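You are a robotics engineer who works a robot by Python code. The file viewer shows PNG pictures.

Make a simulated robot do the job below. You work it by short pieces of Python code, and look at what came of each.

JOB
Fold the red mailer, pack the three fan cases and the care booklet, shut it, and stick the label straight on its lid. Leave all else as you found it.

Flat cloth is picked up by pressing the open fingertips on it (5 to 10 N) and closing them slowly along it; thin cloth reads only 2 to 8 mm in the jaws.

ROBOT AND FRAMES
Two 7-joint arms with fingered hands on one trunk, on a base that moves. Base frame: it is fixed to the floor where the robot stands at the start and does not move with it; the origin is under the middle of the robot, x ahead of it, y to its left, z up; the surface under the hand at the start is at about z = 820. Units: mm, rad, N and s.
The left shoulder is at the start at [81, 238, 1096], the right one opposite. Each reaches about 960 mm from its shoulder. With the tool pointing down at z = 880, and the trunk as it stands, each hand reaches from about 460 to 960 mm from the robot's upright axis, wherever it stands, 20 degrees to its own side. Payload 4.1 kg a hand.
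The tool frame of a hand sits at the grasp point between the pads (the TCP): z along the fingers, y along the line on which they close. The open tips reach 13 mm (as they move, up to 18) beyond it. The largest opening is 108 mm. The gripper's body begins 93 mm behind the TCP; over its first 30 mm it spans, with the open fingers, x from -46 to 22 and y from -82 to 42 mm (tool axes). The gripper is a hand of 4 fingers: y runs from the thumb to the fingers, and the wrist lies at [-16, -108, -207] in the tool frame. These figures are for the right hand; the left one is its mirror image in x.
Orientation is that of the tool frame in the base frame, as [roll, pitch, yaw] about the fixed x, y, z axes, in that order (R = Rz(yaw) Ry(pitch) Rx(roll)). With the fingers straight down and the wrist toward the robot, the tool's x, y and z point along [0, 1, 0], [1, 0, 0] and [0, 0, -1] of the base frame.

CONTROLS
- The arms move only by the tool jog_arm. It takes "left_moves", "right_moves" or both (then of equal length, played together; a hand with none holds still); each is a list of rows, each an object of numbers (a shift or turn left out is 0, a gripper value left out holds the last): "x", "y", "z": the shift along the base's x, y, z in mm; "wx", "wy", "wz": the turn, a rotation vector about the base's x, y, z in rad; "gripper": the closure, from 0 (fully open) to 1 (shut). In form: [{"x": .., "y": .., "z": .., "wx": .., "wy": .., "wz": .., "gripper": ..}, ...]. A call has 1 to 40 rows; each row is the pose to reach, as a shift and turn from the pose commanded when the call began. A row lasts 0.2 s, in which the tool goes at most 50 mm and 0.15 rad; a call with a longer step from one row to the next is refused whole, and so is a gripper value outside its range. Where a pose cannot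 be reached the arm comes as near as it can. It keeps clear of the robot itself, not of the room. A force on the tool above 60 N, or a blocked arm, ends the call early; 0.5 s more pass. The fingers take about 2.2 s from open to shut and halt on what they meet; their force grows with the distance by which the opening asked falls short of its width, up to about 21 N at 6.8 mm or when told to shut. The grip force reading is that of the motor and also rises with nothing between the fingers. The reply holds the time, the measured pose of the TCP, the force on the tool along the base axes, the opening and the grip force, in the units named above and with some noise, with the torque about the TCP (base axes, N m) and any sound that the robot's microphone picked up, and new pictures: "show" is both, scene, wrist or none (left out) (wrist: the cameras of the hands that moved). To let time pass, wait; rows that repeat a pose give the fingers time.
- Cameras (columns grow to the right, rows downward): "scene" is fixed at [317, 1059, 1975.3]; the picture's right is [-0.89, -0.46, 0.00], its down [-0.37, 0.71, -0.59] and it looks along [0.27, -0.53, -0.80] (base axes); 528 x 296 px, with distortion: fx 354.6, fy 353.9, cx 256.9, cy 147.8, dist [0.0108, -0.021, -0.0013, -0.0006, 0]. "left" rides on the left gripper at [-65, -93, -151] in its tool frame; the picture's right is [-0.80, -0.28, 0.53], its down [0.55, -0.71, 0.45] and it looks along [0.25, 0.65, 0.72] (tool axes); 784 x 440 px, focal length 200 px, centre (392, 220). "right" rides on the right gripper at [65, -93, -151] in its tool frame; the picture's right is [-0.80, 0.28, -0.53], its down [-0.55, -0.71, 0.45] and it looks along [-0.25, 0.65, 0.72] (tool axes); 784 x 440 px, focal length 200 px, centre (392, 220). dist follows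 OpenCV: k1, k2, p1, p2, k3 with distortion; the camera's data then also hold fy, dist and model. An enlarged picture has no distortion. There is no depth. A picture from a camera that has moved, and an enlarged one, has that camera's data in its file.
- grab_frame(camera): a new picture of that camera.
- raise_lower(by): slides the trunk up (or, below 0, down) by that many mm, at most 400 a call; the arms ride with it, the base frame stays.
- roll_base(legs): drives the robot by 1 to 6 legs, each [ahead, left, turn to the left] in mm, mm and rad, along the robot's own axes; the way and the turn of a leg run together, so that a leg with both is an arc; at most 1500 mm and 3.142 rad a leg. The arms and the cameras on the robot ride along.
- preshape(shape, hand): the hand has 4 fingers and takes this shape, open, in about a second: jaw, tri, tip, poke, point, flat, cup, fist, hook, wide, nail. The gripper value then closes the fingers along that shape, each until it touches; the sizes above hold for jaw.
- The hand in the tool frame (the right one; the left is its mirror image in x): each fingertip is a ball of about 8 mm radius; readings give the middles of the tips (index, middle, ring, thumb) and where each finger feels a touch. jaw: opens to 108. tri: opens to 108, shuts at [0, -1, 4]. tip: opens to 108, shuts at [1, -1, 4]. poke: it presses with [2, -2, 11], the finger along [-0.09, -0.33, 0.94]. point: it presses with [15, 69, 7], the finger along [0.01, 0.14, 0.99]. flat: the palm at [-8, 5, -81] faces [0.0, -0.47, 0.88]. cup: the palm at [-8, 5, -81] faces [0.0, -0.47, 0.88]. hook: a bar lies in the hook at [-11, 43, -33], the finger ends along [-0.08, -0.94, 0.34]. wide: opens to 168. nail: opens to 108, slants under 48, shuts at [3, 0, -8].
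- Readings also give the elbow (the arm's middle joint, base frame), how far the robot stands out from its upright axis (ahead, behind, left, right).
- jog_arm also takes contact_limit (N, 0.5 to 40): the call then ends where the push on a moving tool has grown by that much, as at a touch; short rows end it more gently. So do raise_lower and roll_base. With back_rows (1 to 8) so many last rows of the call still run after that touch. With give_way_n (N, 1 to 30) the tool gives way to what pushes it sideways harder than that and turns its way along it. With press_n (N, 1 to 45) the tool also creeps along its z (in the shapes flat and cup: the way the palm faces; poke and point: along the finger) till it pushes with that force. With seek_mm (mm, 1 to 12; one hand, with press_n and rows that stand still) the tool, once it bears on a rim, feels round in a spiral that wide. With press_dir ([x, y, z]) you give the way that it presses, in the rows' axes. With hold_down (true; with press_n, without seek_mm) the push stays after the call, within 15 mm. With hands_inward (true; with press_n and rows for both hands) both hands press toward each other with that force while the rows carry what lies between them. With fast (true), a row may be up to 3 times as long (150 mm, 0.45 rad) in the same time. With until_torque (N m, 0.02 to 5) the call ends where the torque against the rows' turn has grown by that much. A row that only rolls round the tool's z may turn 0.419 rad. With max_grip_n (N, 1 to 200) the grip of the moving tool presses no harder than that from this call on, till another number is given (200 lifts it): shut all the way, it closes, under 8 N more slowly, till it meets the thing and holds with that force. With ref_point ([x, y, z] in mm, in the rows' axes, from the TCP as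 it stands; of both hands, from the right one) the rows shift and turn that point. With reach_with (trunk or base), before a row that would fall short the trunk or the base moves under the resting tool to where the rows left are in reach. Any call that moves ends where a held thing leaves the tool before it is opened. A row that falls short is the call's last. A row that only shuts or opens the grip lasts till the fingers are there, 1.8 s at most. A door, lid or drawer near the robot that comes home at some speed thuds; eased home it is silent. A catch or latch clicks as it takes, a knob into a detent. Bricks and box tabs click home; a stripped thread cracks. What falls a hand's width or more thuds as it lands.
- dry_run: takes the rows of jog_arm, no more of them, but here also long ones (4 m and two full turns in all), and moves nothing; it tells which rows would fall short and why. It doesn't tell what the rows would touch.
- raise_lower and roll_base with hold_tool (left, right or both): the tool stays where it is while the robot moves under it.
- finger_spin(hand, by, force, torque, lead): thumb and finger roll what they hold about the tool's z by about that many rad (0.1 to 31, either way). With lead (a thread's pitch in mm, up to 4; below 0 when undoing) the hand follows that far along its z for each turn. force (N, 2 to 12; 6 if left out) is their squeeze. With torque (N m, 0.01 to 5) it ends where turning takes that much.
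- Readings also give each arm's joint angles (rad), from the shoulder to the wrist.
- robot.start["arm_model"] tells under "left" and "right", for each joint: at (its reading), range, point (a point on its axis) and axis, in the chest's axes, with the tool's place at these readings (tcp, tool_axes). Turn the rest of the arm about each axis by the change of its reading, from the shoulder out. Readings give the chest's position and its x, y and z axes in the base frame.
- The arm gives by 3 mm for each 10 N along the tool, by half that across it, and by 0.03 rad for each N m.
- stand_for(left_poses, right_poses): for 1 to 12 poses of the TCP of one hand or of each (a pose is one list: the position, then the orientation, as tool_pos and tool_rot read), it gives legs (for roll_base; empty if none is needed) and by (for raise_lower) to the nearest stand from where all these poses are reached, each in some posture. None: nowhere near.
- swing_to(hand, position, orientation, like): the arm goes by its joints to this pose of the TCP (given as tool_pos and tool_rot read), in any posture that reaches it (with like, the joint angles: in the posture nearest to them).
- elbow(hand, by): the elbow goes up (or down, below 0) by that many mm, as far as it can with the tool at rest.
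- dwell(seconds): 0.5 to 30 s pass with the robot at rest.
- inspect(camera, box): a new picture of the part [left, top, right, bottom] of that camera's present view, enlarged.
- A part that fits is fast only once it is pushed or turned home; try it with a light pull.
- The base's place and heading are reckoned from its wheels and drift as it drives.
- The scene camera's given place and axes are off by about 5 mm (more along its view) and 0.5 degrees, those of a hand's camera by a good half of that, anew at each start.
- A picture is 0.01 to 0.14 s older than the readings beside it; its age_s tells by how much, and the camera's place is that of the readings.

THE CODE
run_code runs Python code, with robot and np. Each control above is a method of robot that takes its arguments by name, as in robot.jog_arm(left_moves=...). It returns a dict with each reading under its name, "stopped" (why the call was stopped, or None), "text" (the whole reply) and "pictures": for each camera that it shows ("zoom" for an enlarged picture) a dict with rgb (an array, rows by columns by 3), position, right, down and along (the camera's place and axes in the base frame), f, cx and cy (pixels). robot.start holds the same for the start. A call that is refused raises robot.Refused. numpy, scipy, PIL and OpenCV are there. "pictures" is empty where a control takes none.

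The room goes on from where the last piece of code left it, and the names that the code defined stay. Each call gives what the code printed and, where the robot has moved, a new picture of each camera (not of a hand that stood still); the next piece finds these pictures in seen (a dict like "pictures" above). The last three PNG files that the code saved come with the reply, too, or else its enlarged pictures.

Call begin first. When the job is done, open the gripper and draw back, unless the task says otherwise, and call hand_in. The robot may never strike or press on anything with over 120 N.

Request:
begin()

```text
The code runs in /workdir/runs/start0.
clock: 0.0
left_tool_pos: [549.5, 391.2, 1006.4]
left_tool_rot: [-3.141, 0.0, 1.57]
left_wrist_force: [-0.8, 0.3, 0.1]
left_torque: [0.03, -0.01, -0.04]
left_finger_gap: 107.5
left_finger_force: 0.0
left_shape: jaw
left_fingertips: [[-8.2, 61.1, 4.4], [9.8, 61.5, 4.3], [28.4, 61.8, -0.2], [7.8, -60.7, 1.6]]
left_joint angles: [0.529, 1.386, -0.117, 2.302, 1.216, -1.546, 0.885]
left_elbow: [200.1, 603.3, 1059.9]
right_tool_pos: [660.4, -27.9, 1009.8]
right_tool_rot: [-3.141, 0.003, 1.569]
right_wrist_force: [-0.7, -0.3, 0.2]
right_torque: [0.02, 0.01, 0.01]
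right_finger_gap: 107.6
right_finger_force: 0.2
right_shape: jaw
right_fingertips: [[8.3, 60.7, 4.1], [-10.2, 62.3, 4.2], [-28.8, 62.5, 0.2], [-7.0, -60.7, 1.6]]
right_joint angles: [1.463, 0.681, -0.869, 1.6, -2.149, 1.672, -2.079]
right_elbow: [455.0, -354.4, 1129.9]
trunk travel left (down, up): [-600.0, 340.0]
robot x, y, heading: [-2.0, -0.2, 0.002]
stands out: [742.0, 289.0, 682.0, 430.0]
chest position: [4.9, 1.0, 1092.1]
chest axes: [[1.0, 0.0, -0.004], [0.0, 1.0, -0.0014], [0.004, 0.0014, 1.0]]
at 0 s; pictures: scene, right, left
```

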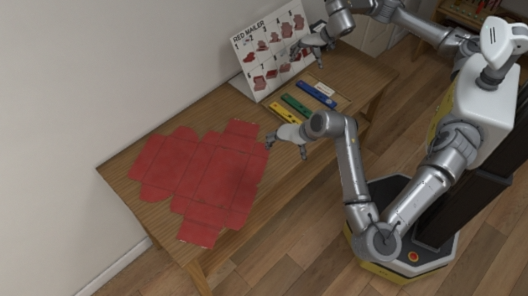

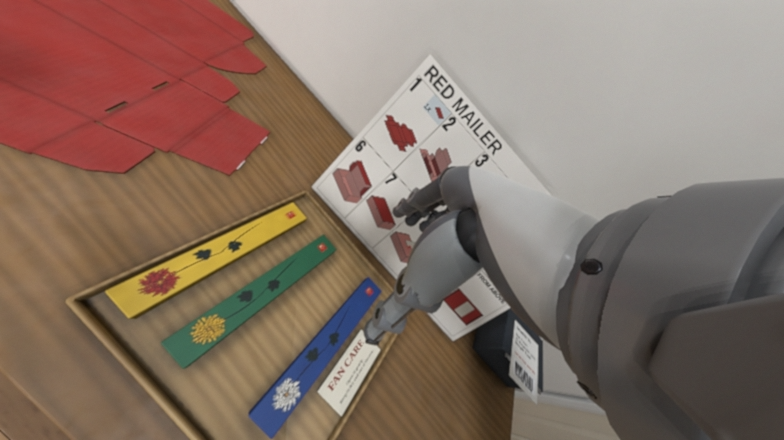

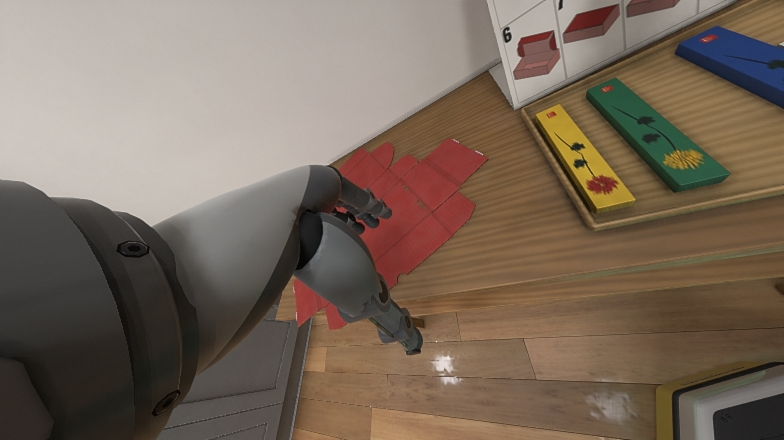

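```python
import numpy as np, cv2
from PIL import Image
print(robot.start.keys())
print({k:(v if k!='rgb' else v.shape) for k,v in robot.start['pictures']['scene'].items()})
print(robot.start['arm_model'])
r=robot.inspect(camera='scene',box=[220,0,340,110]); Image.fromarray(r['pictures']['zoom']['rgb']).save('a.png'); print(r['pictures']['zoom']['rgb'].shape)
r=robot.inspect(camera='scene',box=[110,100,290,260]); Image.fromarray(r['pictures']['zoom']['rgb']).save('b.png')
r=robot.inspect(camera='right',box=[300,40,560,350]); Image.fromarray(r['pictures']['zoom']['rgb']).save('c.png')
print(r['text'])
```

```text
dict_keys(['stopped', 'text', 'clock', 'left_tool_pos', 'left_tool_rot', 'left_wrist_force', 'left_torque', 'left_finger_gap', 'left_finger_force', 'left_shape', 'left_fingertips', 'left_joint angles', 'left_elbow', 'right_tool_pos', 'right_tool_rot', 'right_wrist_force', 'right_torque', 'right_finger_gap', 'right_finger_force', 'right_shape', 'right_fingertips', 'right_joint angles', 'right_elbow', 'trunk travel left (down, up)', 'robot x, y, heading', 'stands out', 'chest position', 'chest axes', 'pictures', 'arm_model'])
{'position': array([ 317. , 1059. , 1975.3]), 'right': array([-0.889, -0.458,  0.   ]), 'down': array([-0.3682,  0.7148, -0.5945]), 'along': array([ 0.2722, -0.5285, -0.8041]), 'f': 354.6, 'cx': 256.9, 'cy': 147.8, 'fy': 353.9, 'dist': array([ 0.0108, -0.021 , -0.0013, -0.0006,  0.    ]), 'model': 'radial', 'age_s': 0.045, 'rgb': (296, 528, 3)}
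{'left': {'at': [0.52831, 1.38527, -0.11746, 2.30279, 1.21737, -1.54636, 0.88436], 'range': [[-1.15192, 2.96706], [-0.40143, 2.56563], [-2.56563, 2.56563], [0.03491, 2.51327], [-2.86234, 2.86234], [-2.00713, 2.00713], [-3.00197, 3.00197]], 'point': [[65.6, 164.1, 0.8], [76.5, 236.8, 3.8], [103.6, 347.6, -10.2], [195.5, 600.5, -30.7], [274.9, 537.7, 12.9], [431.3, 405.2, 125.3], [464.7, 405.3, 81.6]], 'axis': [[0.0012, -0.9549, -0.2969], [0.8617, -0.1497, 0.4849], [-0.2358, -0.9642, 0.1214], [0.3453, -0.1999, -0.917], [-0.5181, 0.774, -0.3639], [-0.6146, -0.6328, -0.471], [-0.6073, -0.0016, 0.7945]], 'slides': [False, False, False, False, False, False, False], 'tcp': [540.9, 389.4, -81.0], 'tool_axes': [[0.0, 1.0, 0.002], [1.0, 0.0, 0.0069], [0.0069, 0.002, -1.0]]}, 'right': {'at': [1.46276, 0.68138, -0.86917, 1.60134, -2.14763, 1.6729, -2.07869], 'range': [[-1.15192, 2.96706], [-0.40143, 2.56563], [-2.56563, 2.56563], [0.03491, 2.51327], [-2.86234, 2.86234], [-2.00713, 2.00713], [-3.00197, 3.00197]], 'point': [[65.6, -167.2, 0.3], [87.1, -235.1, 18.9], [193.1, -279.3, 20.9], [451.5, -355.5, 37.5], [515.0, -275.1, 78.2], [542.1, -48.3, 128.1], [575.4, -48.2, 84.4]], 'axis': [[-0.0012, -0.9558, 0.2942], [-0.1039, -0.2925, -0.9506], [0.9227, -0.3852, 0.0176], [-0.1603, -0.3416, 0.9261], [0.3224, 0.8686, 0.3763], [-0.6945, 0.4871, -0.5295], [0.607, 0.0016, -0.7947]], 'slides': [False, False, False, False, False, False, False], 'tcp': [651.6, -31.7, -78.1], 'tool_axes': [[-0.0002, 1.0, 0.0019], [1.0, 0.0002, 0.0065], [0.0065, 0.0019, -1.0]]}}
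(296, 528, 3)
1.42 times; it has an f, cx and cy of its own
at 0 s; pictures: a.png, b.png, c.png
```

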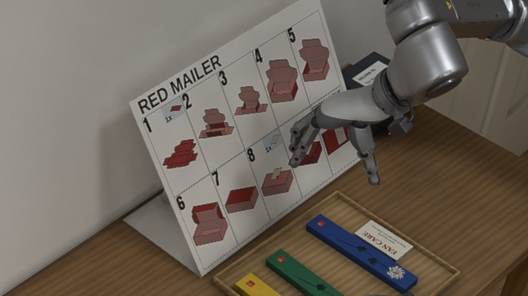

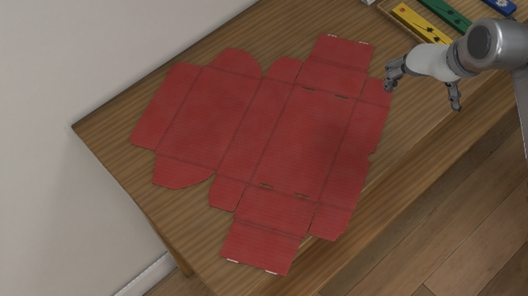

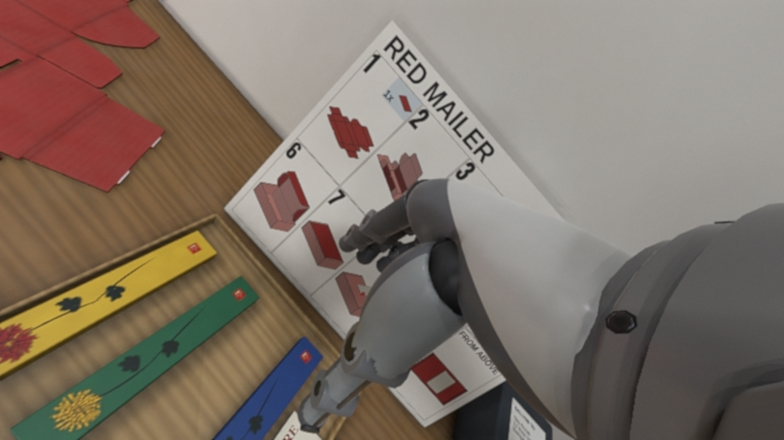

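```python
def zoom(cam,box,name=None,scale=1):
    r=robot.inspect(camera=cam,box=[int(b) for b in box]); p=r['pictures']['zoom']
    if name:
        im=Image.fromarray(p['rgb'])
        if scale!=1: im=im.resize((int(im.width*scale),int(im.height*scale)),Image.LANCZOS)
        im.save(name)
    return p
zoom('scene',[225,5,313,54],'a.png',2)
zoom('scene',[235,50,323,99],'b.png',2)
zoom('right',[320,70,500,190],'c.png',1.5)
```

```text
at 0 s; pictures: a.png, b.png, c.png
```

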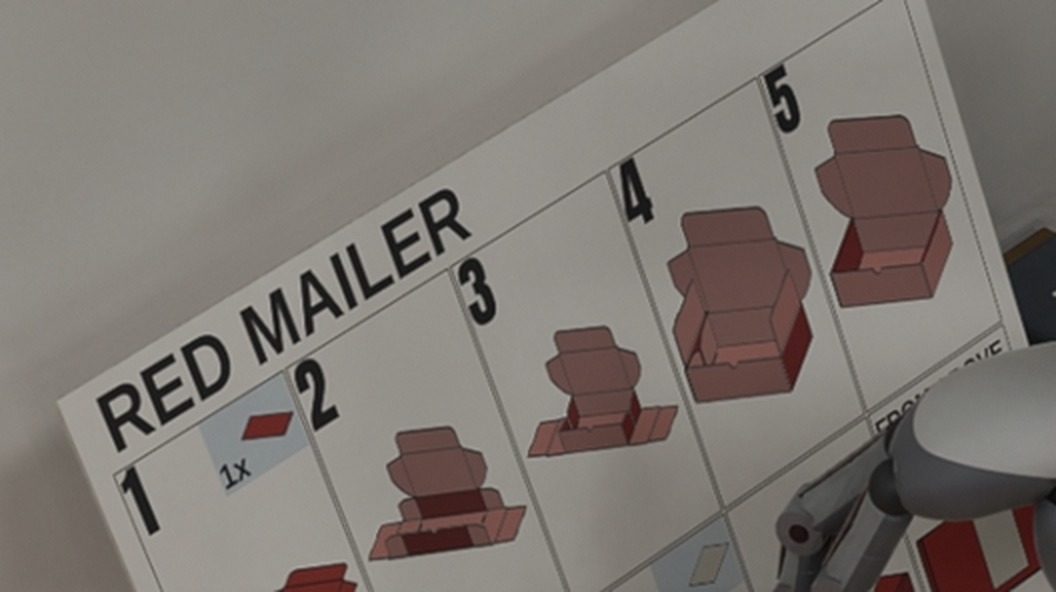

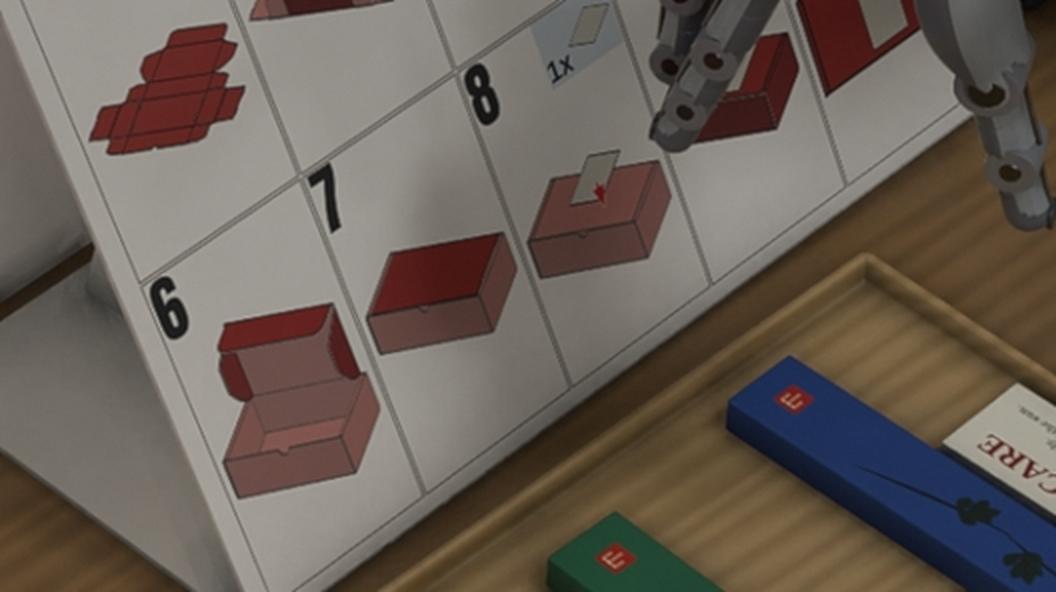

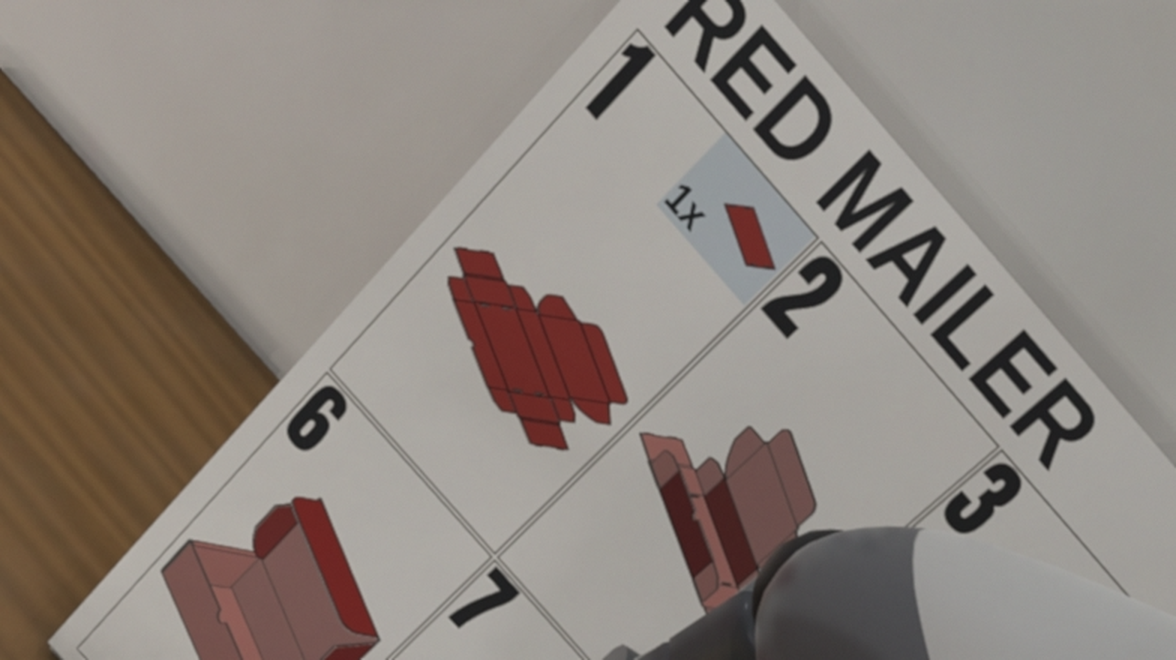

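```python
from scipy.spatial.transform import Rotation as Rot
from PIL import ImageDraw
def proj(p,X):
    X=np.asarray(X,float); d=X-np.asarray(p['position'])
    z=d@np.asarray(p['along']); x=d@np.asarray(p['right'])/z; y=d@np.asarray(p['down'])/z
    if p.get('dist') is not None:
        k1,k2,p1,p2,k3=p['dist']; r2=x*x+y*y; s=1+k1*r2+k2*r2**2+k3*r2**3
        x,y=x*s+2*p1*x*y+p2*(r2+2*x*x), y*s+p1*(r2+2*y*y)+2*p2*x*y
    u=p['f']*x+p['cx']; v=p.get('fy',p['f'])*y+p['cy']
    u=np.where(z>1,u,-1e4); v=np.where(z>1,v,-1e4)
    return np.stack([u,v],-1)
def ray(p,u,v):
    x=(u-p['cx'])/p['f']; y=(v-p['cy'])/p.get('fy',p['f'])
    if p.get('dist') is not None:
        x0,y0=x,y; k1,k2,p1,p2,k3=p['dist']
        for _ in range(10):
            r2=x*x+y*y; s=1+k1*r2+k2*r2**2+k3*r2**3
            x=(x0-(2*p1*x*y+p2*(r2+2*x*x)))/s; y=(y0-(p1*(r2+2*y*y)+2*p2*x*y))/s
    d=np.asarray(p['along'])+x*np.asarray(p['right'])+y*np.asarray(p['down'])
    return np.asarray(p['position'],float), d/np.linalg.norm(d)
def onz(p,u,v,z):
    o,d=ray(p,u,v); return o+d*(z-o[2])/d[2]
def tri(obs):
    A=np.zeros((3,3)); b=np.zeros(3); rs=[ray(*o) for o in obs]
    for o,d in rs:
        M=np.eye(3)-np.outer(d,d); A+=M; b+=M@o
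    X=np.linalg.solve(A,b)
    return X,[float(np.linalg.norm(np.cross(X-o,d))) for o,d in rs]
def topview(p,xr,yr,z,res=1.0,grid=50,name=None):
    # picture: up=+x, left=+y
    xs=np.arange(xr[1],xr[0],-res); ys=np.arange(yr[1],yr[0],-res)
    Y,X=np.meshgrid(ys,xs); P=np.stack([X,Y,np.full_like(X,z)],-1)
    uv=proj(p,P).astype(np.float32)
    im=cv2.remap(p['rgb'],uv[...,0],uv[...,1],cv2.INTER_CUBIC)
    I=Image.fromarray(im); d=ImageDraw.Draw(I)
    if grid:
        for x in range(int(np.ceil(xr[0]/grid)*grid),int(xr[1]),grid):
            v=(xr[1]-x)/res; d.line([(0,v),(12,v)],fill=(255,255,0)); d.text((14,v-5),str(x),fill=(255,255,0))
            for y in range(int(np.ceil(yr[0]/grid)*grid),int(yr[1]),grid):
                u=(yr[1]-y)/res; d.line([(u-2,v),(u+2,v)],fill=(0,255,255)); d.line([(u,v-2),(u,v+2)],fill=(0,255,255))
        for y in range(int(np.ceil(yr[0]/grid)*grid),int(yr[1]),grid):
            u=(yr[1]-y)/res; d.line([(u,0),(u,12)],fill=(255,255,0)); d.text((u-8,14),str(y),fill=(255,255,0))
    if name: I.save(name)
    return I
S0=robot.start['pictures']['scene']
topview(S0,(400,1200),(-600,1100),820,1.25,100,'a.png')
p=zoom('scene',[110,110,290,255]); print({k:v for k,v in p.items() if k!='rgb'})
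topview(p,(480,1120),(280,1020),820,0.7,50,'b.png')
```

```text
{'position': array([ 317. , 1059. , 1975.3]), 'right': array([-0.889, -0.458,  0.   ]), 'down': array([-0.3682,  0.7148, -0.5945]), 'along': array([ 0.2722, -0.5285, -0.8041]), 'f': 722.9, 'cx': 379.6, 'cy': 77.0, 'age_s': 0.045}
at 0 s; pictures: a.png, b.png
```

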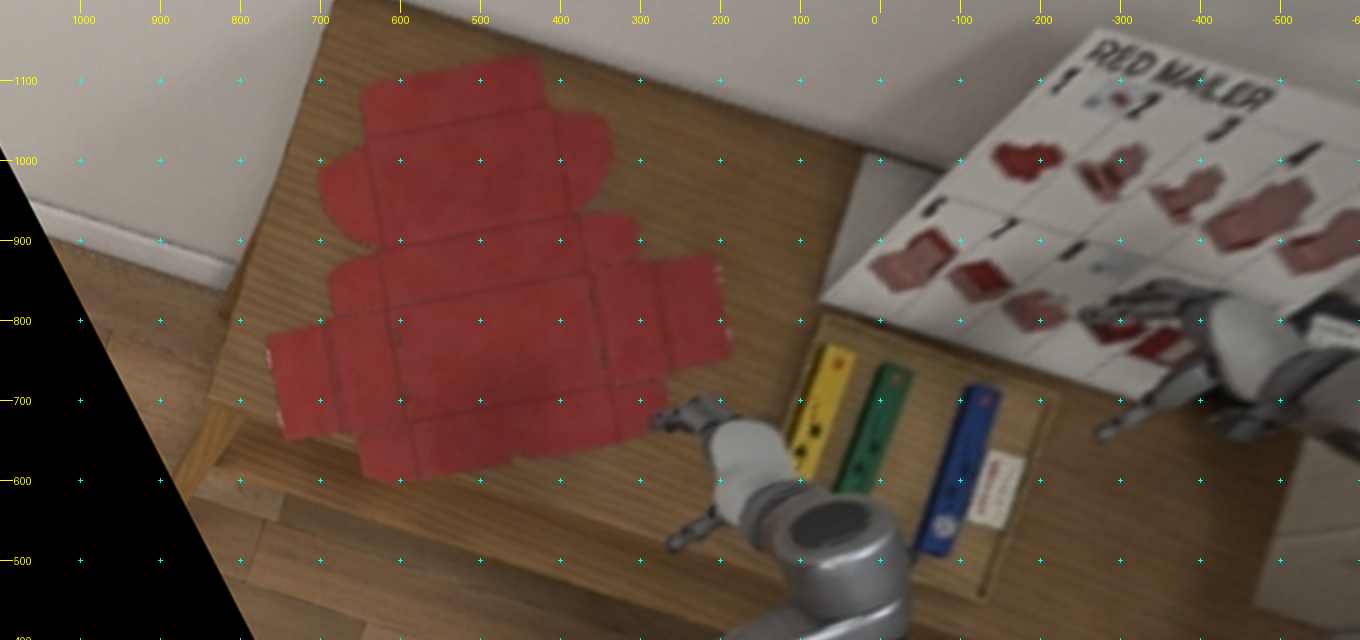

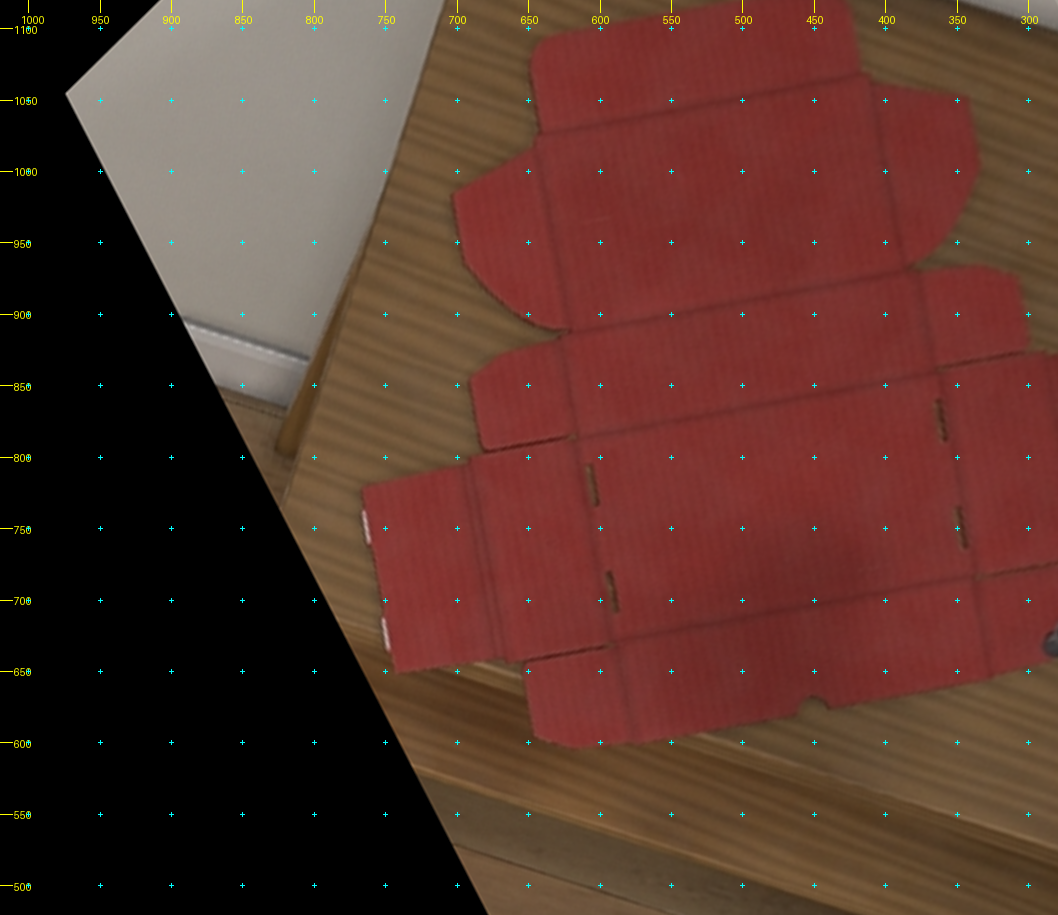

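```python
L=dict(robot.start)
cmd={}
def Rm(rpy): return Rot.from_euler('xyz',rpy).as_matrix()
def rpy(R): return Rot.from_matrix(R).as_euler('xyz').tolist()
def rv(v): return Rot.from_rotvec(np.asarray(v,float)).as_matrix()
def Rz(d): return rv([0,0,np.radians(d)])
def meas(h): return np.array(L[h+'_tool_pos'],float), Rm(L[h+'_tool_rot'])
def upd(r):
    global L
    L.update({k:v for k,v in r.items() if k!='pictures'}); return r
def sync(h=None):
    for k in ([h] if h else ['left','right']): cmd[k]=meas(k)
sync()
RD=np.array([[0,1,0],[1,0,0],[0,0,-1]],float).T
def st(h=None):
    for k in ([h] if h else ['left','right']):
        print(k,'t',L['clock'],'pos',L[k+'_tool_pos'],'rot',L[k+'_tool_rot'],'F',L[k+'_wrist_force'],'gap',L[k+'_finger_gap'],'gf',L[k+'_finger_force'],'stopped',L.get('stopped'))
def interp(a,b,t):
    w=Rot.from_matrix(b[1]@a[1].T).as_rotvec()
    return (a[0]+(b[0]-a[0])*t, rv(w*t)@a[1])
def nsteps(a,b,step,astep):
    w=np.linalg.norm(Rot.from_matrix(b[1]@a[1].T).as_rotvec())
    return max(1,int(np.ceil(max(np.linalg.norm(b[0]-a[0])/step,w/astep)-1e-6)))
def torows(h,poses,grips=None):
    p0,R0=cmd[h]; rows=[]
    for i,(p,R) in enumerate(poses):
        w=Rot.from_matrix(R@R0.T).as_rotvec(); d=np.asarray(p)-p0
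        row=dict(x=float(d[0]),y=float(d[1]),z=float(d[2]),wx=float(w[0]),wy=float(w[1]),wz=float(w[2]))
        if grips is not None and grips[i] is not None: row['gripper']=float(grips[i])
        rows.append(row)
    return rows
def play(paths,grips=None,verbose=False,**kw):
    # paths: {hand:[(p,R),...]} equal length
    n=len(next(iter(paths.values()))); r=None
    for i in range(0,n,40):
        args={h+'_moves':torows(h,P[i:i+40],None if not grips or h not in grips else grips[h][i:i+40]) for h,P in paths.items()}
        r=upd(robot.jog_arm(**args,**kw))
        bad=r['stopped']
        for h,P in paths.items():
            tgt=P[i:i+40][-1]; tgt=(np.array(tgt[0],float),tgt[1])
            err=np.linalg.norm(meas(h)[0]-tgt[0])
            if r['stopped'] or kw.get('press_n') or kw.get('give_way_n'): sync(h)
            else:
                cmd[h]=tgt
                if err>8: print('!!',h,'off by',round(err,1)); bad=True; sync(h)
        if verbose or bad: print('   >>',extra(r))
        if bad: break
    return r
def extra(r):
    keys=[k for k in robot.start.keys()]
    return ' | '.join(l for l in r['text'].split('\n') if l.split(':')[0] not in keys)
def go(h,p=None,R=None,g=None,step=35,astep=0.12,hold=0,**kw):
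    a=cmd[h]; b=(a[0] if p is None else np.array(p,float), a[1] if R is None else R)
    n=nsteps(a,b,step,astep); P=[interp(a,b,(i+1)/n) for i in range(n)]+[b]*hold
    return play({h:P},None if g is None else {h:[g]*len(P)},**kw)
def rel(h,d,**kw): return go(h,cmd[h][0]+np.asarray(d,float),**kw)
def go2(l,r_,step=35,astep=0.12,gl=None,gr=None,**kw):
    T={'left':l,'right':r_}; T={h:(cmd[h][0] if t[0] is None else np.array(t[0],float),cmd[h][1] if t[1] is None else t[1]) for h,t in T.items()}
    n=max(nsteps(cmd[h],T[h],step,astep) for h in T)
    return play({h:[interp(cmd[h],T[h],(i+1)/n) for i in range(n)] for h in T},{'left':[gl]*n,'right':[gr]*n},**kw)
def grab(cam,name=None):
    p=robot.grab_frame(camera=cam)['pictures'][cam]
    if name: Image.fromarray(p['rgb']).save(name)
    return p
r=go('right',[560,-300,1060],Rz(-15)@RD)
print(r['text'])
zoom('scene',[260,0,370,80],'a.png',2)
```

```text
clock: 2.9
left_tool_pos: [548.7, 390.7, 1007.5]
left_tool_rot: [-3.141, 0.002, 1.57]
left_wrist_force: [0.4, 0.3, 0.6]
left_torque: [-0.05, -0.01, -0.01]
left_finger_gap: 107.5
left_finger_force: 0.0
left_shape: jaw
left_fingertips: [[-8.2, 61.1, 4.4], [9.8, 61.5, 4.3], [28.4, 61.8, -0.2], [7.8, -60.7, 1.6]]
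left_joint angles: [0.543, 1.388, -0.117, 2.295, 1.23, -1.553, 0.881]
left_elbow: [200.6, 602.1, 1058.3]
right_tool_pos: [556.1, -303.0, 1059.3]
right_tool_rot: [3.14, -0.006, 1.314]
right_wrist_force: [0.2, 1.0, -0.2]
right_torque: [0.01, -0.02, 0.01]
right_finger_gap: 107.6
right_finger_force: 0.0
right_shape: jaw
right_fingertips: [[8.3, 60.7, 4.1], [-10.2, 62.3, 4.2], [-28.8, 62.5, 0.2], [-7.0, -60.7, 1.6]]
right_joint angles: [1.239, 1.393, -0.639, 1.977, -1.848, 1.686, -2.086]
right_elbow: [285.0, -565.3, 1162.8]
right joints allow a turn about the tool's z of: [5.411, -0.698]
trunk travel left (down, up): [-600.0, 340.0]
robot x, y, heading: [-2.0, -0.2, 0.002]
stands out: [635.0, 289.0, 681.0, 639.0]
chest position: [3.7, -0.2, 1088.3]
chest axes: [[1.0, -0.0001, -0.0033], [0.0001, 1.0, -0.0003], [0.0033, 0.0003, 1.0]]
at 3 s; pictures: scene, right, a.png
```

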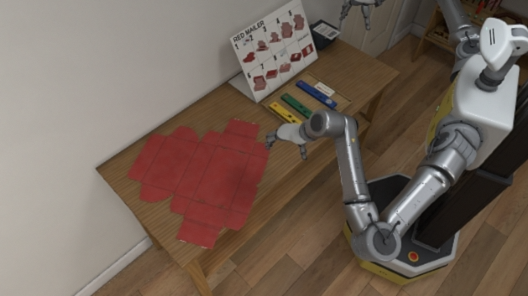

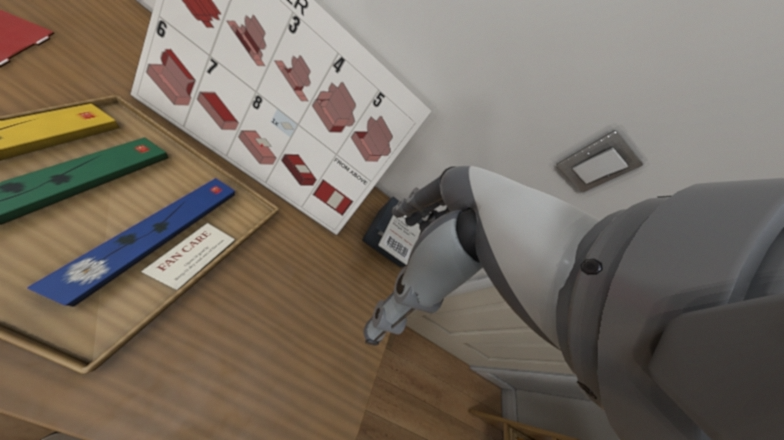

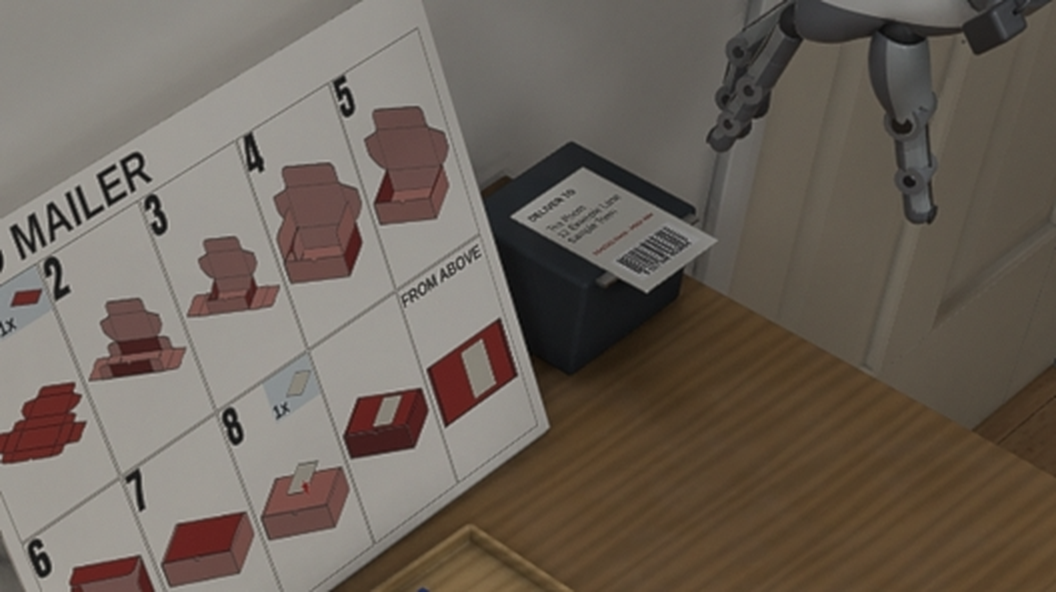

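```python
p=zoom('right',[225,95,385,235]); 
# rectify using card corners as seen in the full picture
full=seen['right']
def warp(p,full,quad,W,H,name):
    q=[]
    for u,v in quad:
        o,d=ray(full,u,v); q.append(proj(p,o+d*500))
    M=cv2.getPerspectiveTransform(np.float32(q),np.float32([[0,0],[W,0],[W,H],[0,H]]))
    Image.fromarray(cv2.warpPerspective(p['rgb'],M,(W,H),flags=cv2.INTER_CUBIC)).save(name)
warp(p,full,[(254,90),(377,178),(338,232),(225,155)],1100,620,'a.png')
zoom('right',[20,160,290,380],'b.png',1.5)
zoom('left',[340,120,500,290],'c.png',1.5)
```

```text
at 3 s; pictures: a.png, b.png, c.png
```

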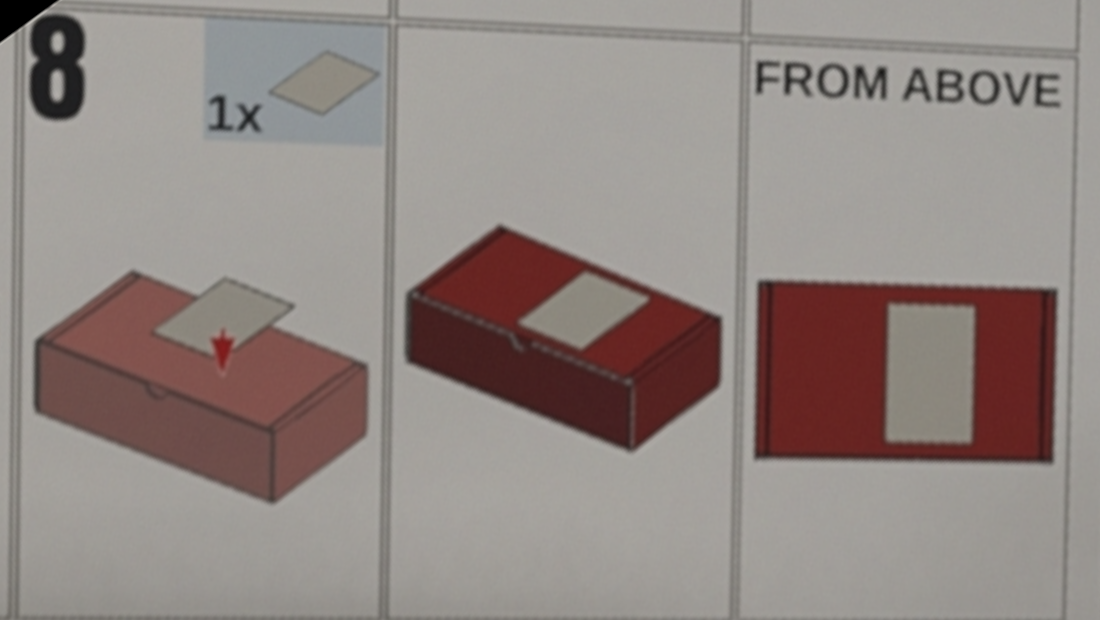

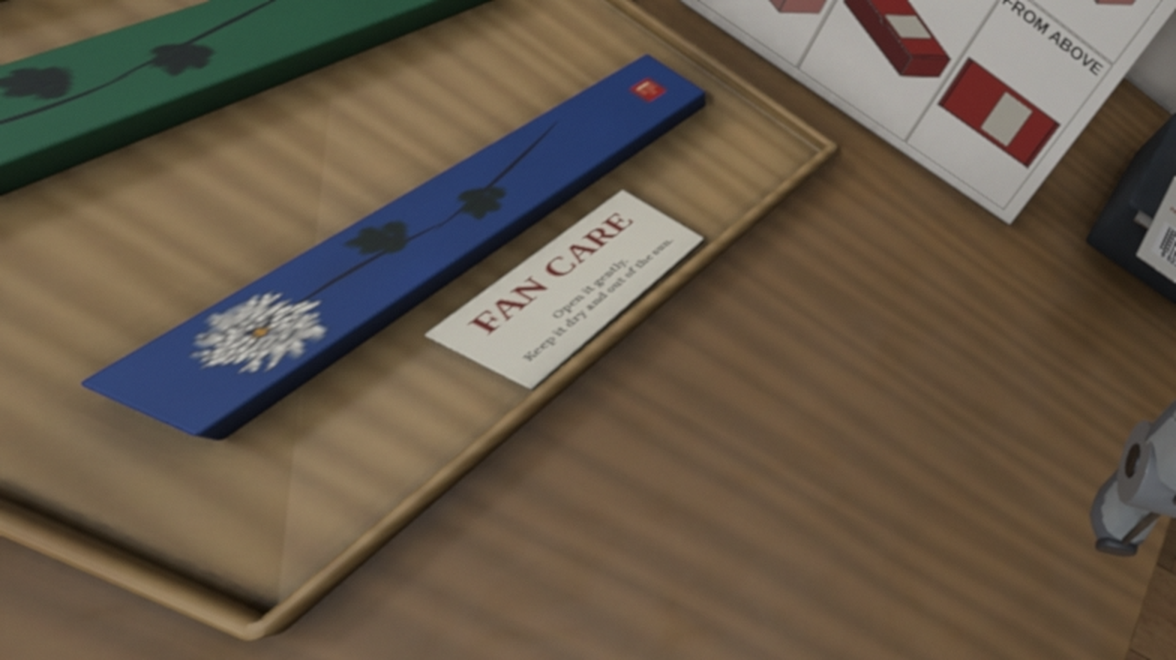

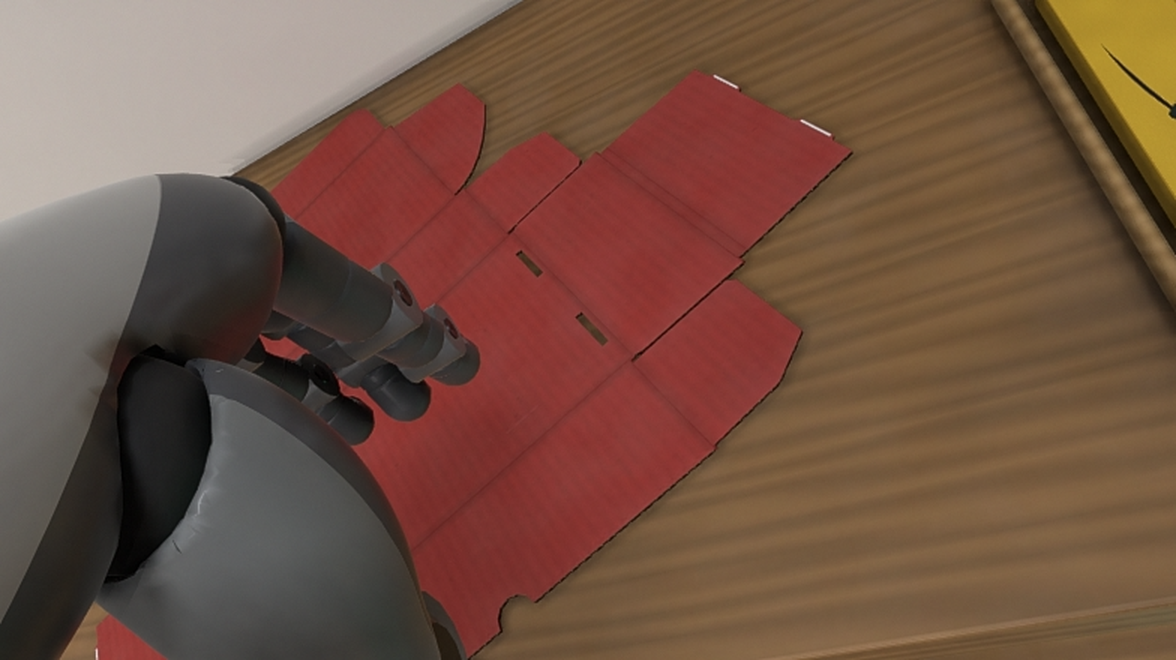

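```python
CAM={'left':(np.array([-65,-93,-151.]),np.array([[-0.80,-0.28,0.53],[0.55,-0.71,0.45],[0.25,0.65,0.72]])),
     'right':(np.array([65,-93,-151.]),np.array([[-0.80,0.28,-0.53],[-0.55,-0.71,0.45],[-0.25,0.65,0.72]]))}
pl=grab('left'); pr=grab('right')
for h,p in (('left',pl),('right',pr)):
    P,R=meas(h); print(h,R.T@(p['position']-P),[np.round(R.T@p[k],3) for k in('right','down','along')],p['f'],p.get('dist'))
S=grab('scene')
topview(S,(300,1250),(-800,950),820,1.25,100,'a.png')
topview(pl,(400,1150),(-100,800),820,0.9,100,'b.png')
topview(pr,(300,1000),(-700,300),820,0.9,100,'c.png')
```

```text
left [ -65.07206923  -92.73677896 -149.01521948] [array([-0.798, -0.283,  0.532]), array([ 0.548, -0.707,  0.446]), array([0.25 , 0.647, 0.72 ])] 200.4 None
right [  65.1315576   -94.16892973 -150.56208978] [array([-0.797,  0.283, -0.534]), array([-0.55 , -0.706,  0.447]), array([-0.25 ,  0.65 ,  0.718])] 200.4 None
at 3 s; pictures: a.png, b.png, c.png
```

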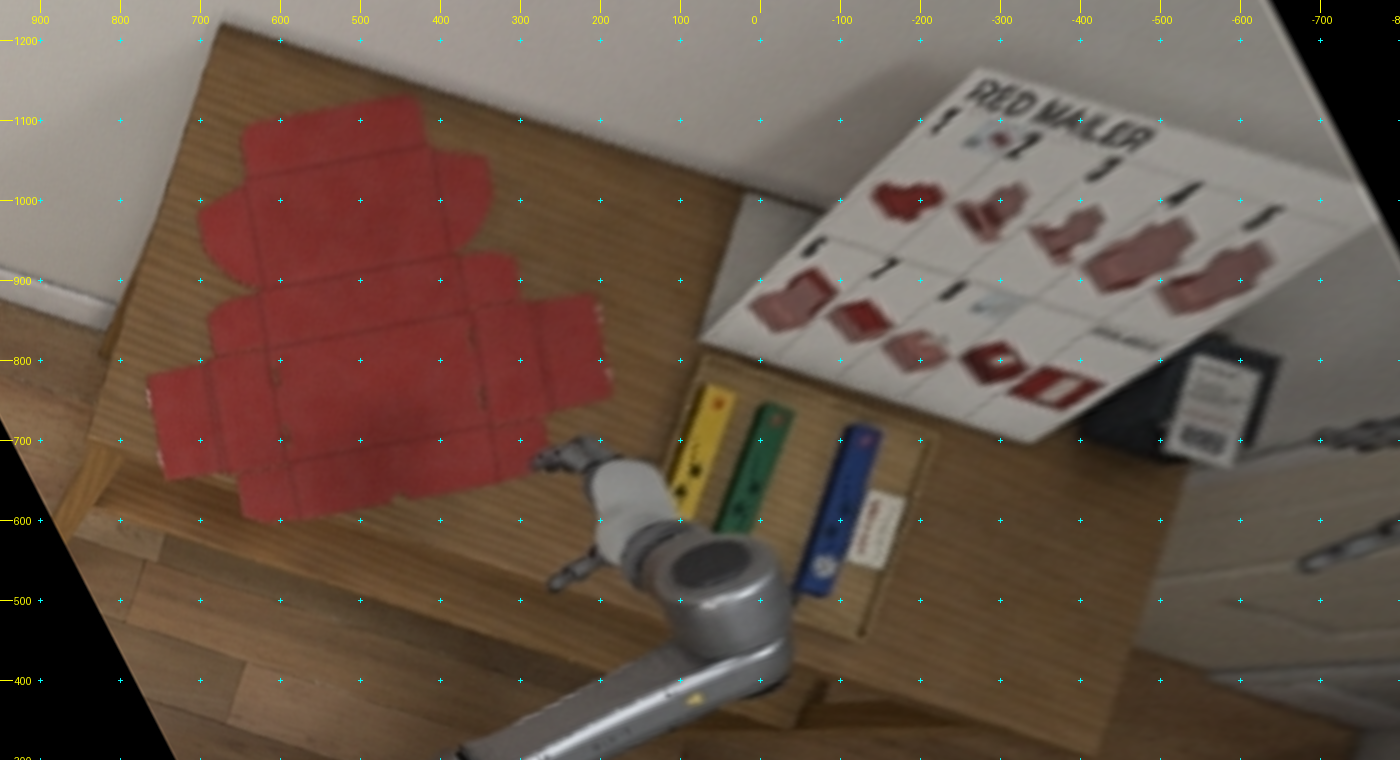

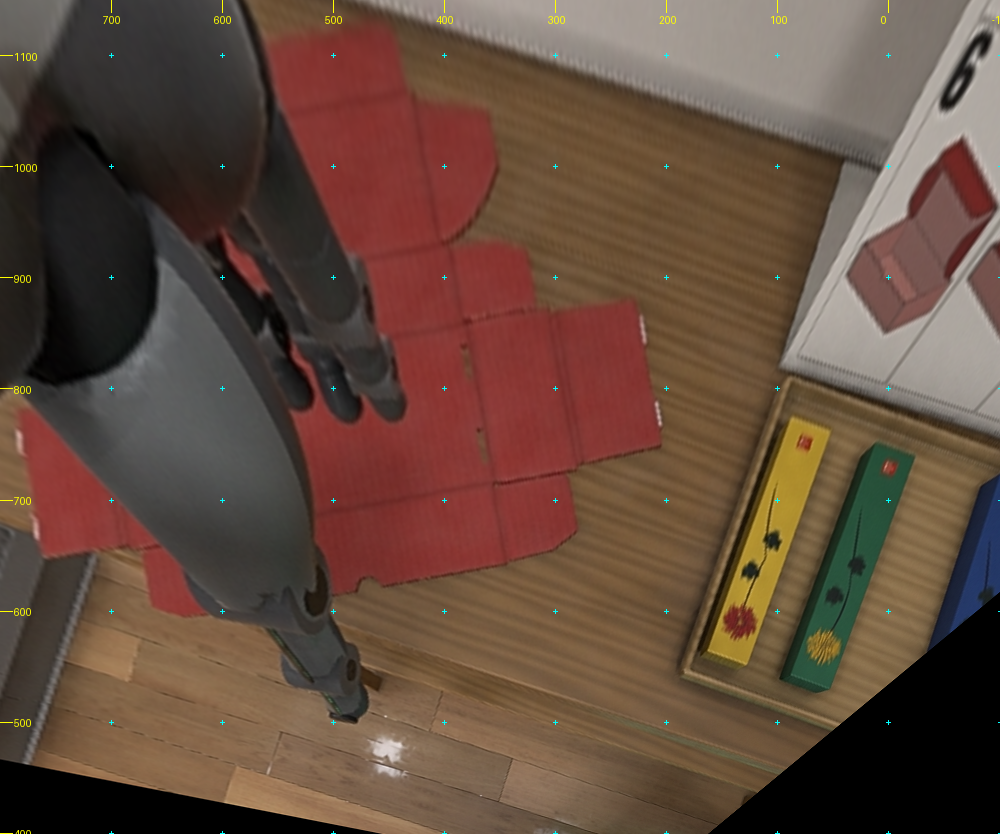

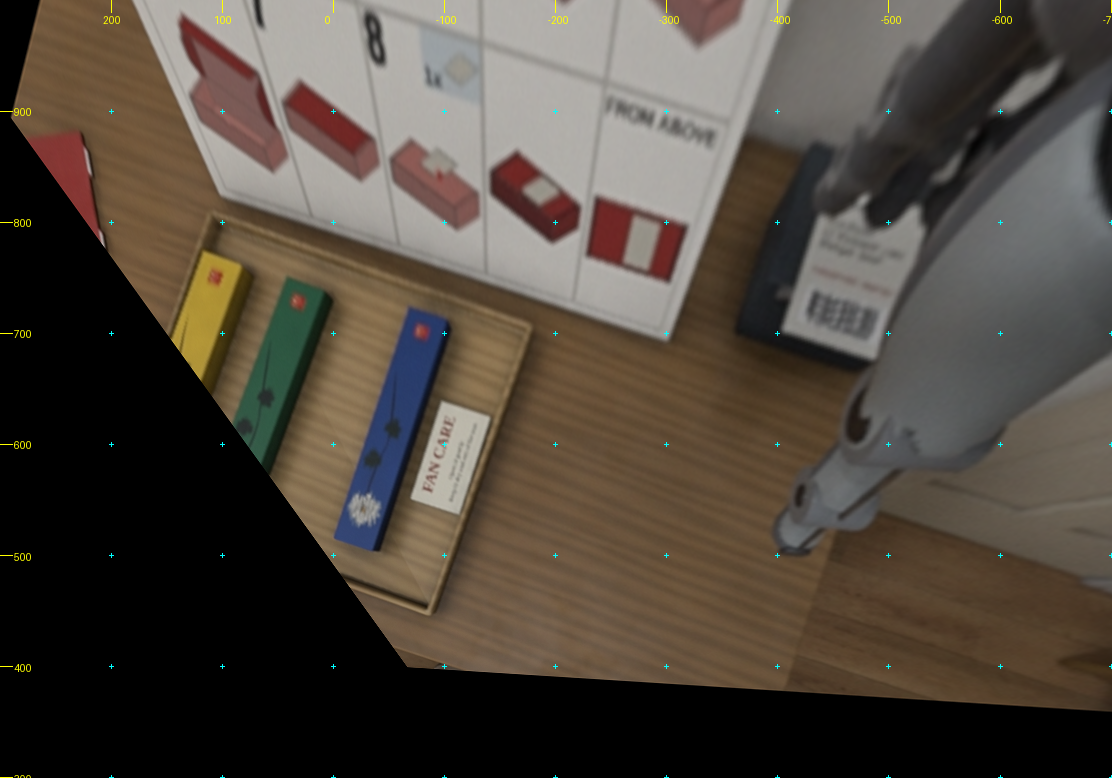

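```python
for uv in [(311,320),(300,380),(291,438)]: print(onz(pl,*uv,0))
topview(pl,(-400,1500),(-200,3000),0,3,500,'a.png')
topview(S,(-600,1500),(-1200,1600),0,3,200,'b.png')
print(robot.dry_run.__doc__ if hasattr(robot.dry_run,'__doc__') else '')
import time
```

```text
[1104.9699625  1665.20411418    0.        ]
[ 751.51397653 1785.70058606    0.        ]
[ 482.01462637 1861.40666301    0.        ]
None
at 3 s; pictures: a.png, b.png
```

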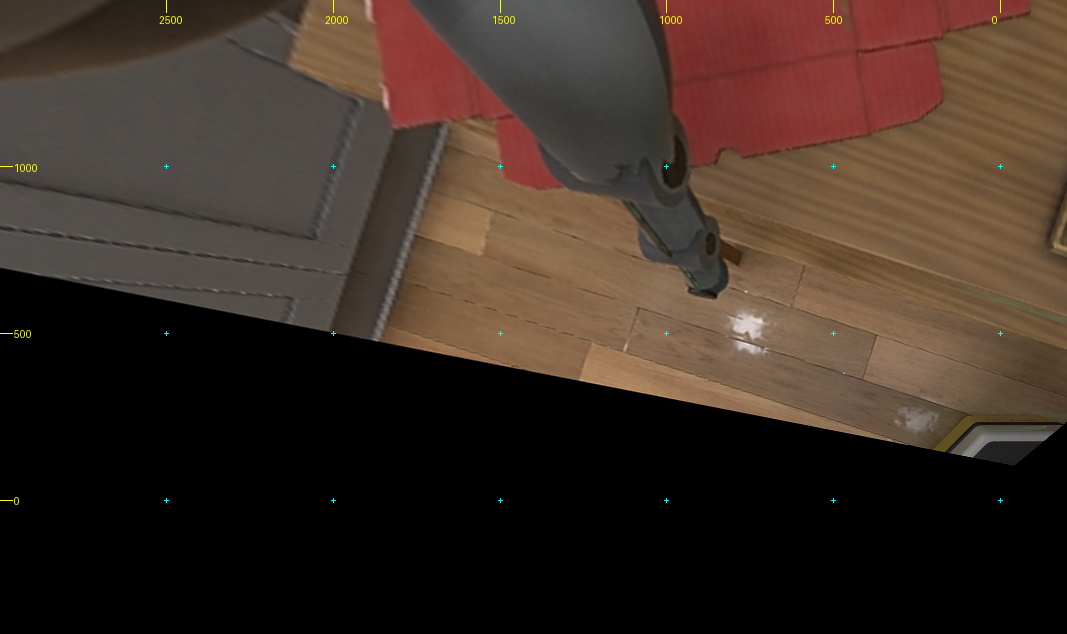

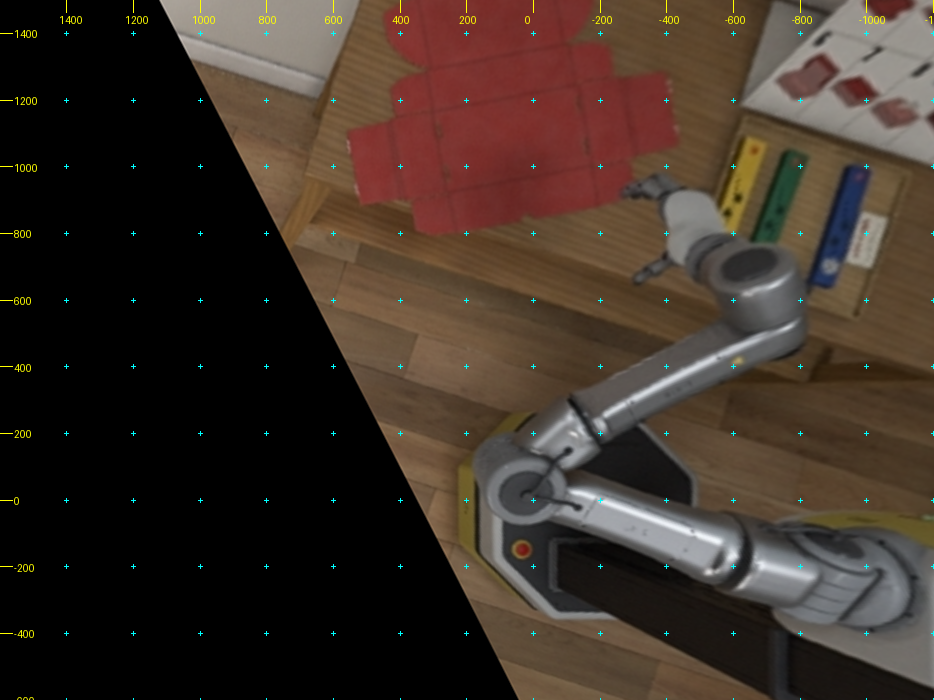

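```python
go2(([520,300,1060],RD),([520,-300,1060],RD))
YAW=-17.4
WB=Rz(YAW)  # W -> base
def meas(h): return WB.T@np.array(L[h+'_tool_pos'],float), WB.T@Rm(L[h+'_tool_rot'])
def force(h): return WB.T@np.array(L[h+'_wrist_force'],float)
def torows(h,poses,grips=None):
    p0,R0=cmd[h]; rows=[]
    for i,(p,R) in enumerate(poses):
        w=WB@Rot.from_matrix(R@R0.T).as_rotvec(); d=WB@(np.asarray(p)-p0)
        row=dict(x=float(d[0]),y=float(d[1]),z=float(d[2]),wx=float(w[0]),wy=float(w[1]),wz=float(w[2]))
        if grips is not None and grips[i] is not None: row['gripper']=float(grips[i])
        rows.append(row)
    return rows
def W(p):
    q=dict(p)
    for k in('position','right','down','along'): q[k]=WB.T@np.asarray(p[k],float)
    return q
def grab(cam,name=None):
    p=W(robot.grab_frame(camera=cam)['pictures'][cam])
    if name: Image.fromarray(p['rgb']).save(name)
    return p
def zoom(cam,box,name=None,scale=1):
    r=robot.inspect(camera=cam,box=[int(b) for b in box]); p=W(r['pictures']['zoom'])
    if name:
        im=Image.fromarray(p['rgb'])
        if scale!=1: im=im.resize((int(im.width*scale),int(im.height*scale)),Image.LANCZOS)
        im.save(name)
    return p
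def st(h=None):
    for k in ([h] if h else ['left','right']):
        p,R=meas(k)
        print(k,'t',L['clock'],'pos',np.round(p,1),'y',np.round(R[:,1],2),'z',np.round(R[:,2],2),'F',np.round(force(k),1),'gap',L[k+'_finger_gap'],'gf',L[k+'_finger_force'],'stop',L.get('stopped'))
def tips(h):
    p,R=meas(h); return np.array(L[h+'_fingertips'])@R.T+p
np.set_printoptions(suppress=True,precision=2,linewidth=160)
r=upd(robot.roll_base(legs=[[0,0,float(np.radians(YAW))],[-30,680,0]])); sync(); print(r['text']); st()
```

```text
clock: 9.8
left_tool_pos: [744.3, 777.3, 1062.0]
left_tool_rot: [-3.139, 0.002, 1.292]
left_wrist_force: [-0.3, -0.3, 0.1]
left_torque: [0.02, -0.03, 0.02]
left_finger_gap: 107.5
left_finger_force: 0.1
left_shape: jaw
left_fingertips: [[-8.2, 61.1, 4.4], [9.8, 61.5, 4.3], [28.4, 61.8, -0.2], [7.8, -60.7, 1.6]]
left_joint angles: [0.916, 1.351, -0.305, 2.443, 1.356, -1.738, 1.175]
left_elbow: [575.7, 1116.5, 1101.2]
right_tool_pos: [579.1, 198.2, 1060.2]
right_tool_rot: [3.141, -0.004, 1.291]
right_wrist_force: [-0.4, 0.4, -0.3]
right_torque: [0.01, 0.04, 0.02]
right_finger_gap: 107.6
right_finger_force: 0.0
right_shape: jaw
right_fingertips: [[8.3, 60.7, 4.1], [-10.2, 62.3, 4.2], [-28.8, 62.5, 0.2], [-7.0, -60.7, 1.6]]
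right_joint angles: [1.115, 1.525, -0.543, 2.056, -1.689, 1.506, -2.316]
right_elbow: [222.8, 6.5, 1167.4]
trunk travel left (down, up): [-597.0, 343.0]
robot x, y, heading: [163.5, 636.3, -0.28]
stands out: [599.0, 289.0, 653.0, 659.0]
chest position: [168.0, 632.4, 1089.1]
chest axes: [[0.9615, -0.2748, -0.0031], [0.2748, 0.9615, -0.0003], [0.0031, -0.0006, 1.0]]
left t 9.8 pos [ 477.8  964.3 1062. ] y [ 1.    0.02 -0.  ] z [-0. -0. -1.] F [-0.2 -0.4  0.1] gap 107.5 gf 0.1 stop None
right t 9.8 pos [ 493.3  362.3 1060.2] y [1.   0.02 0.  ] z [ 0.  0. -1.] F [-0.5  0.3 -0.3] gap 107.6 gf 0.0 stop None
at 10 s; pictures: scene, right, left
```

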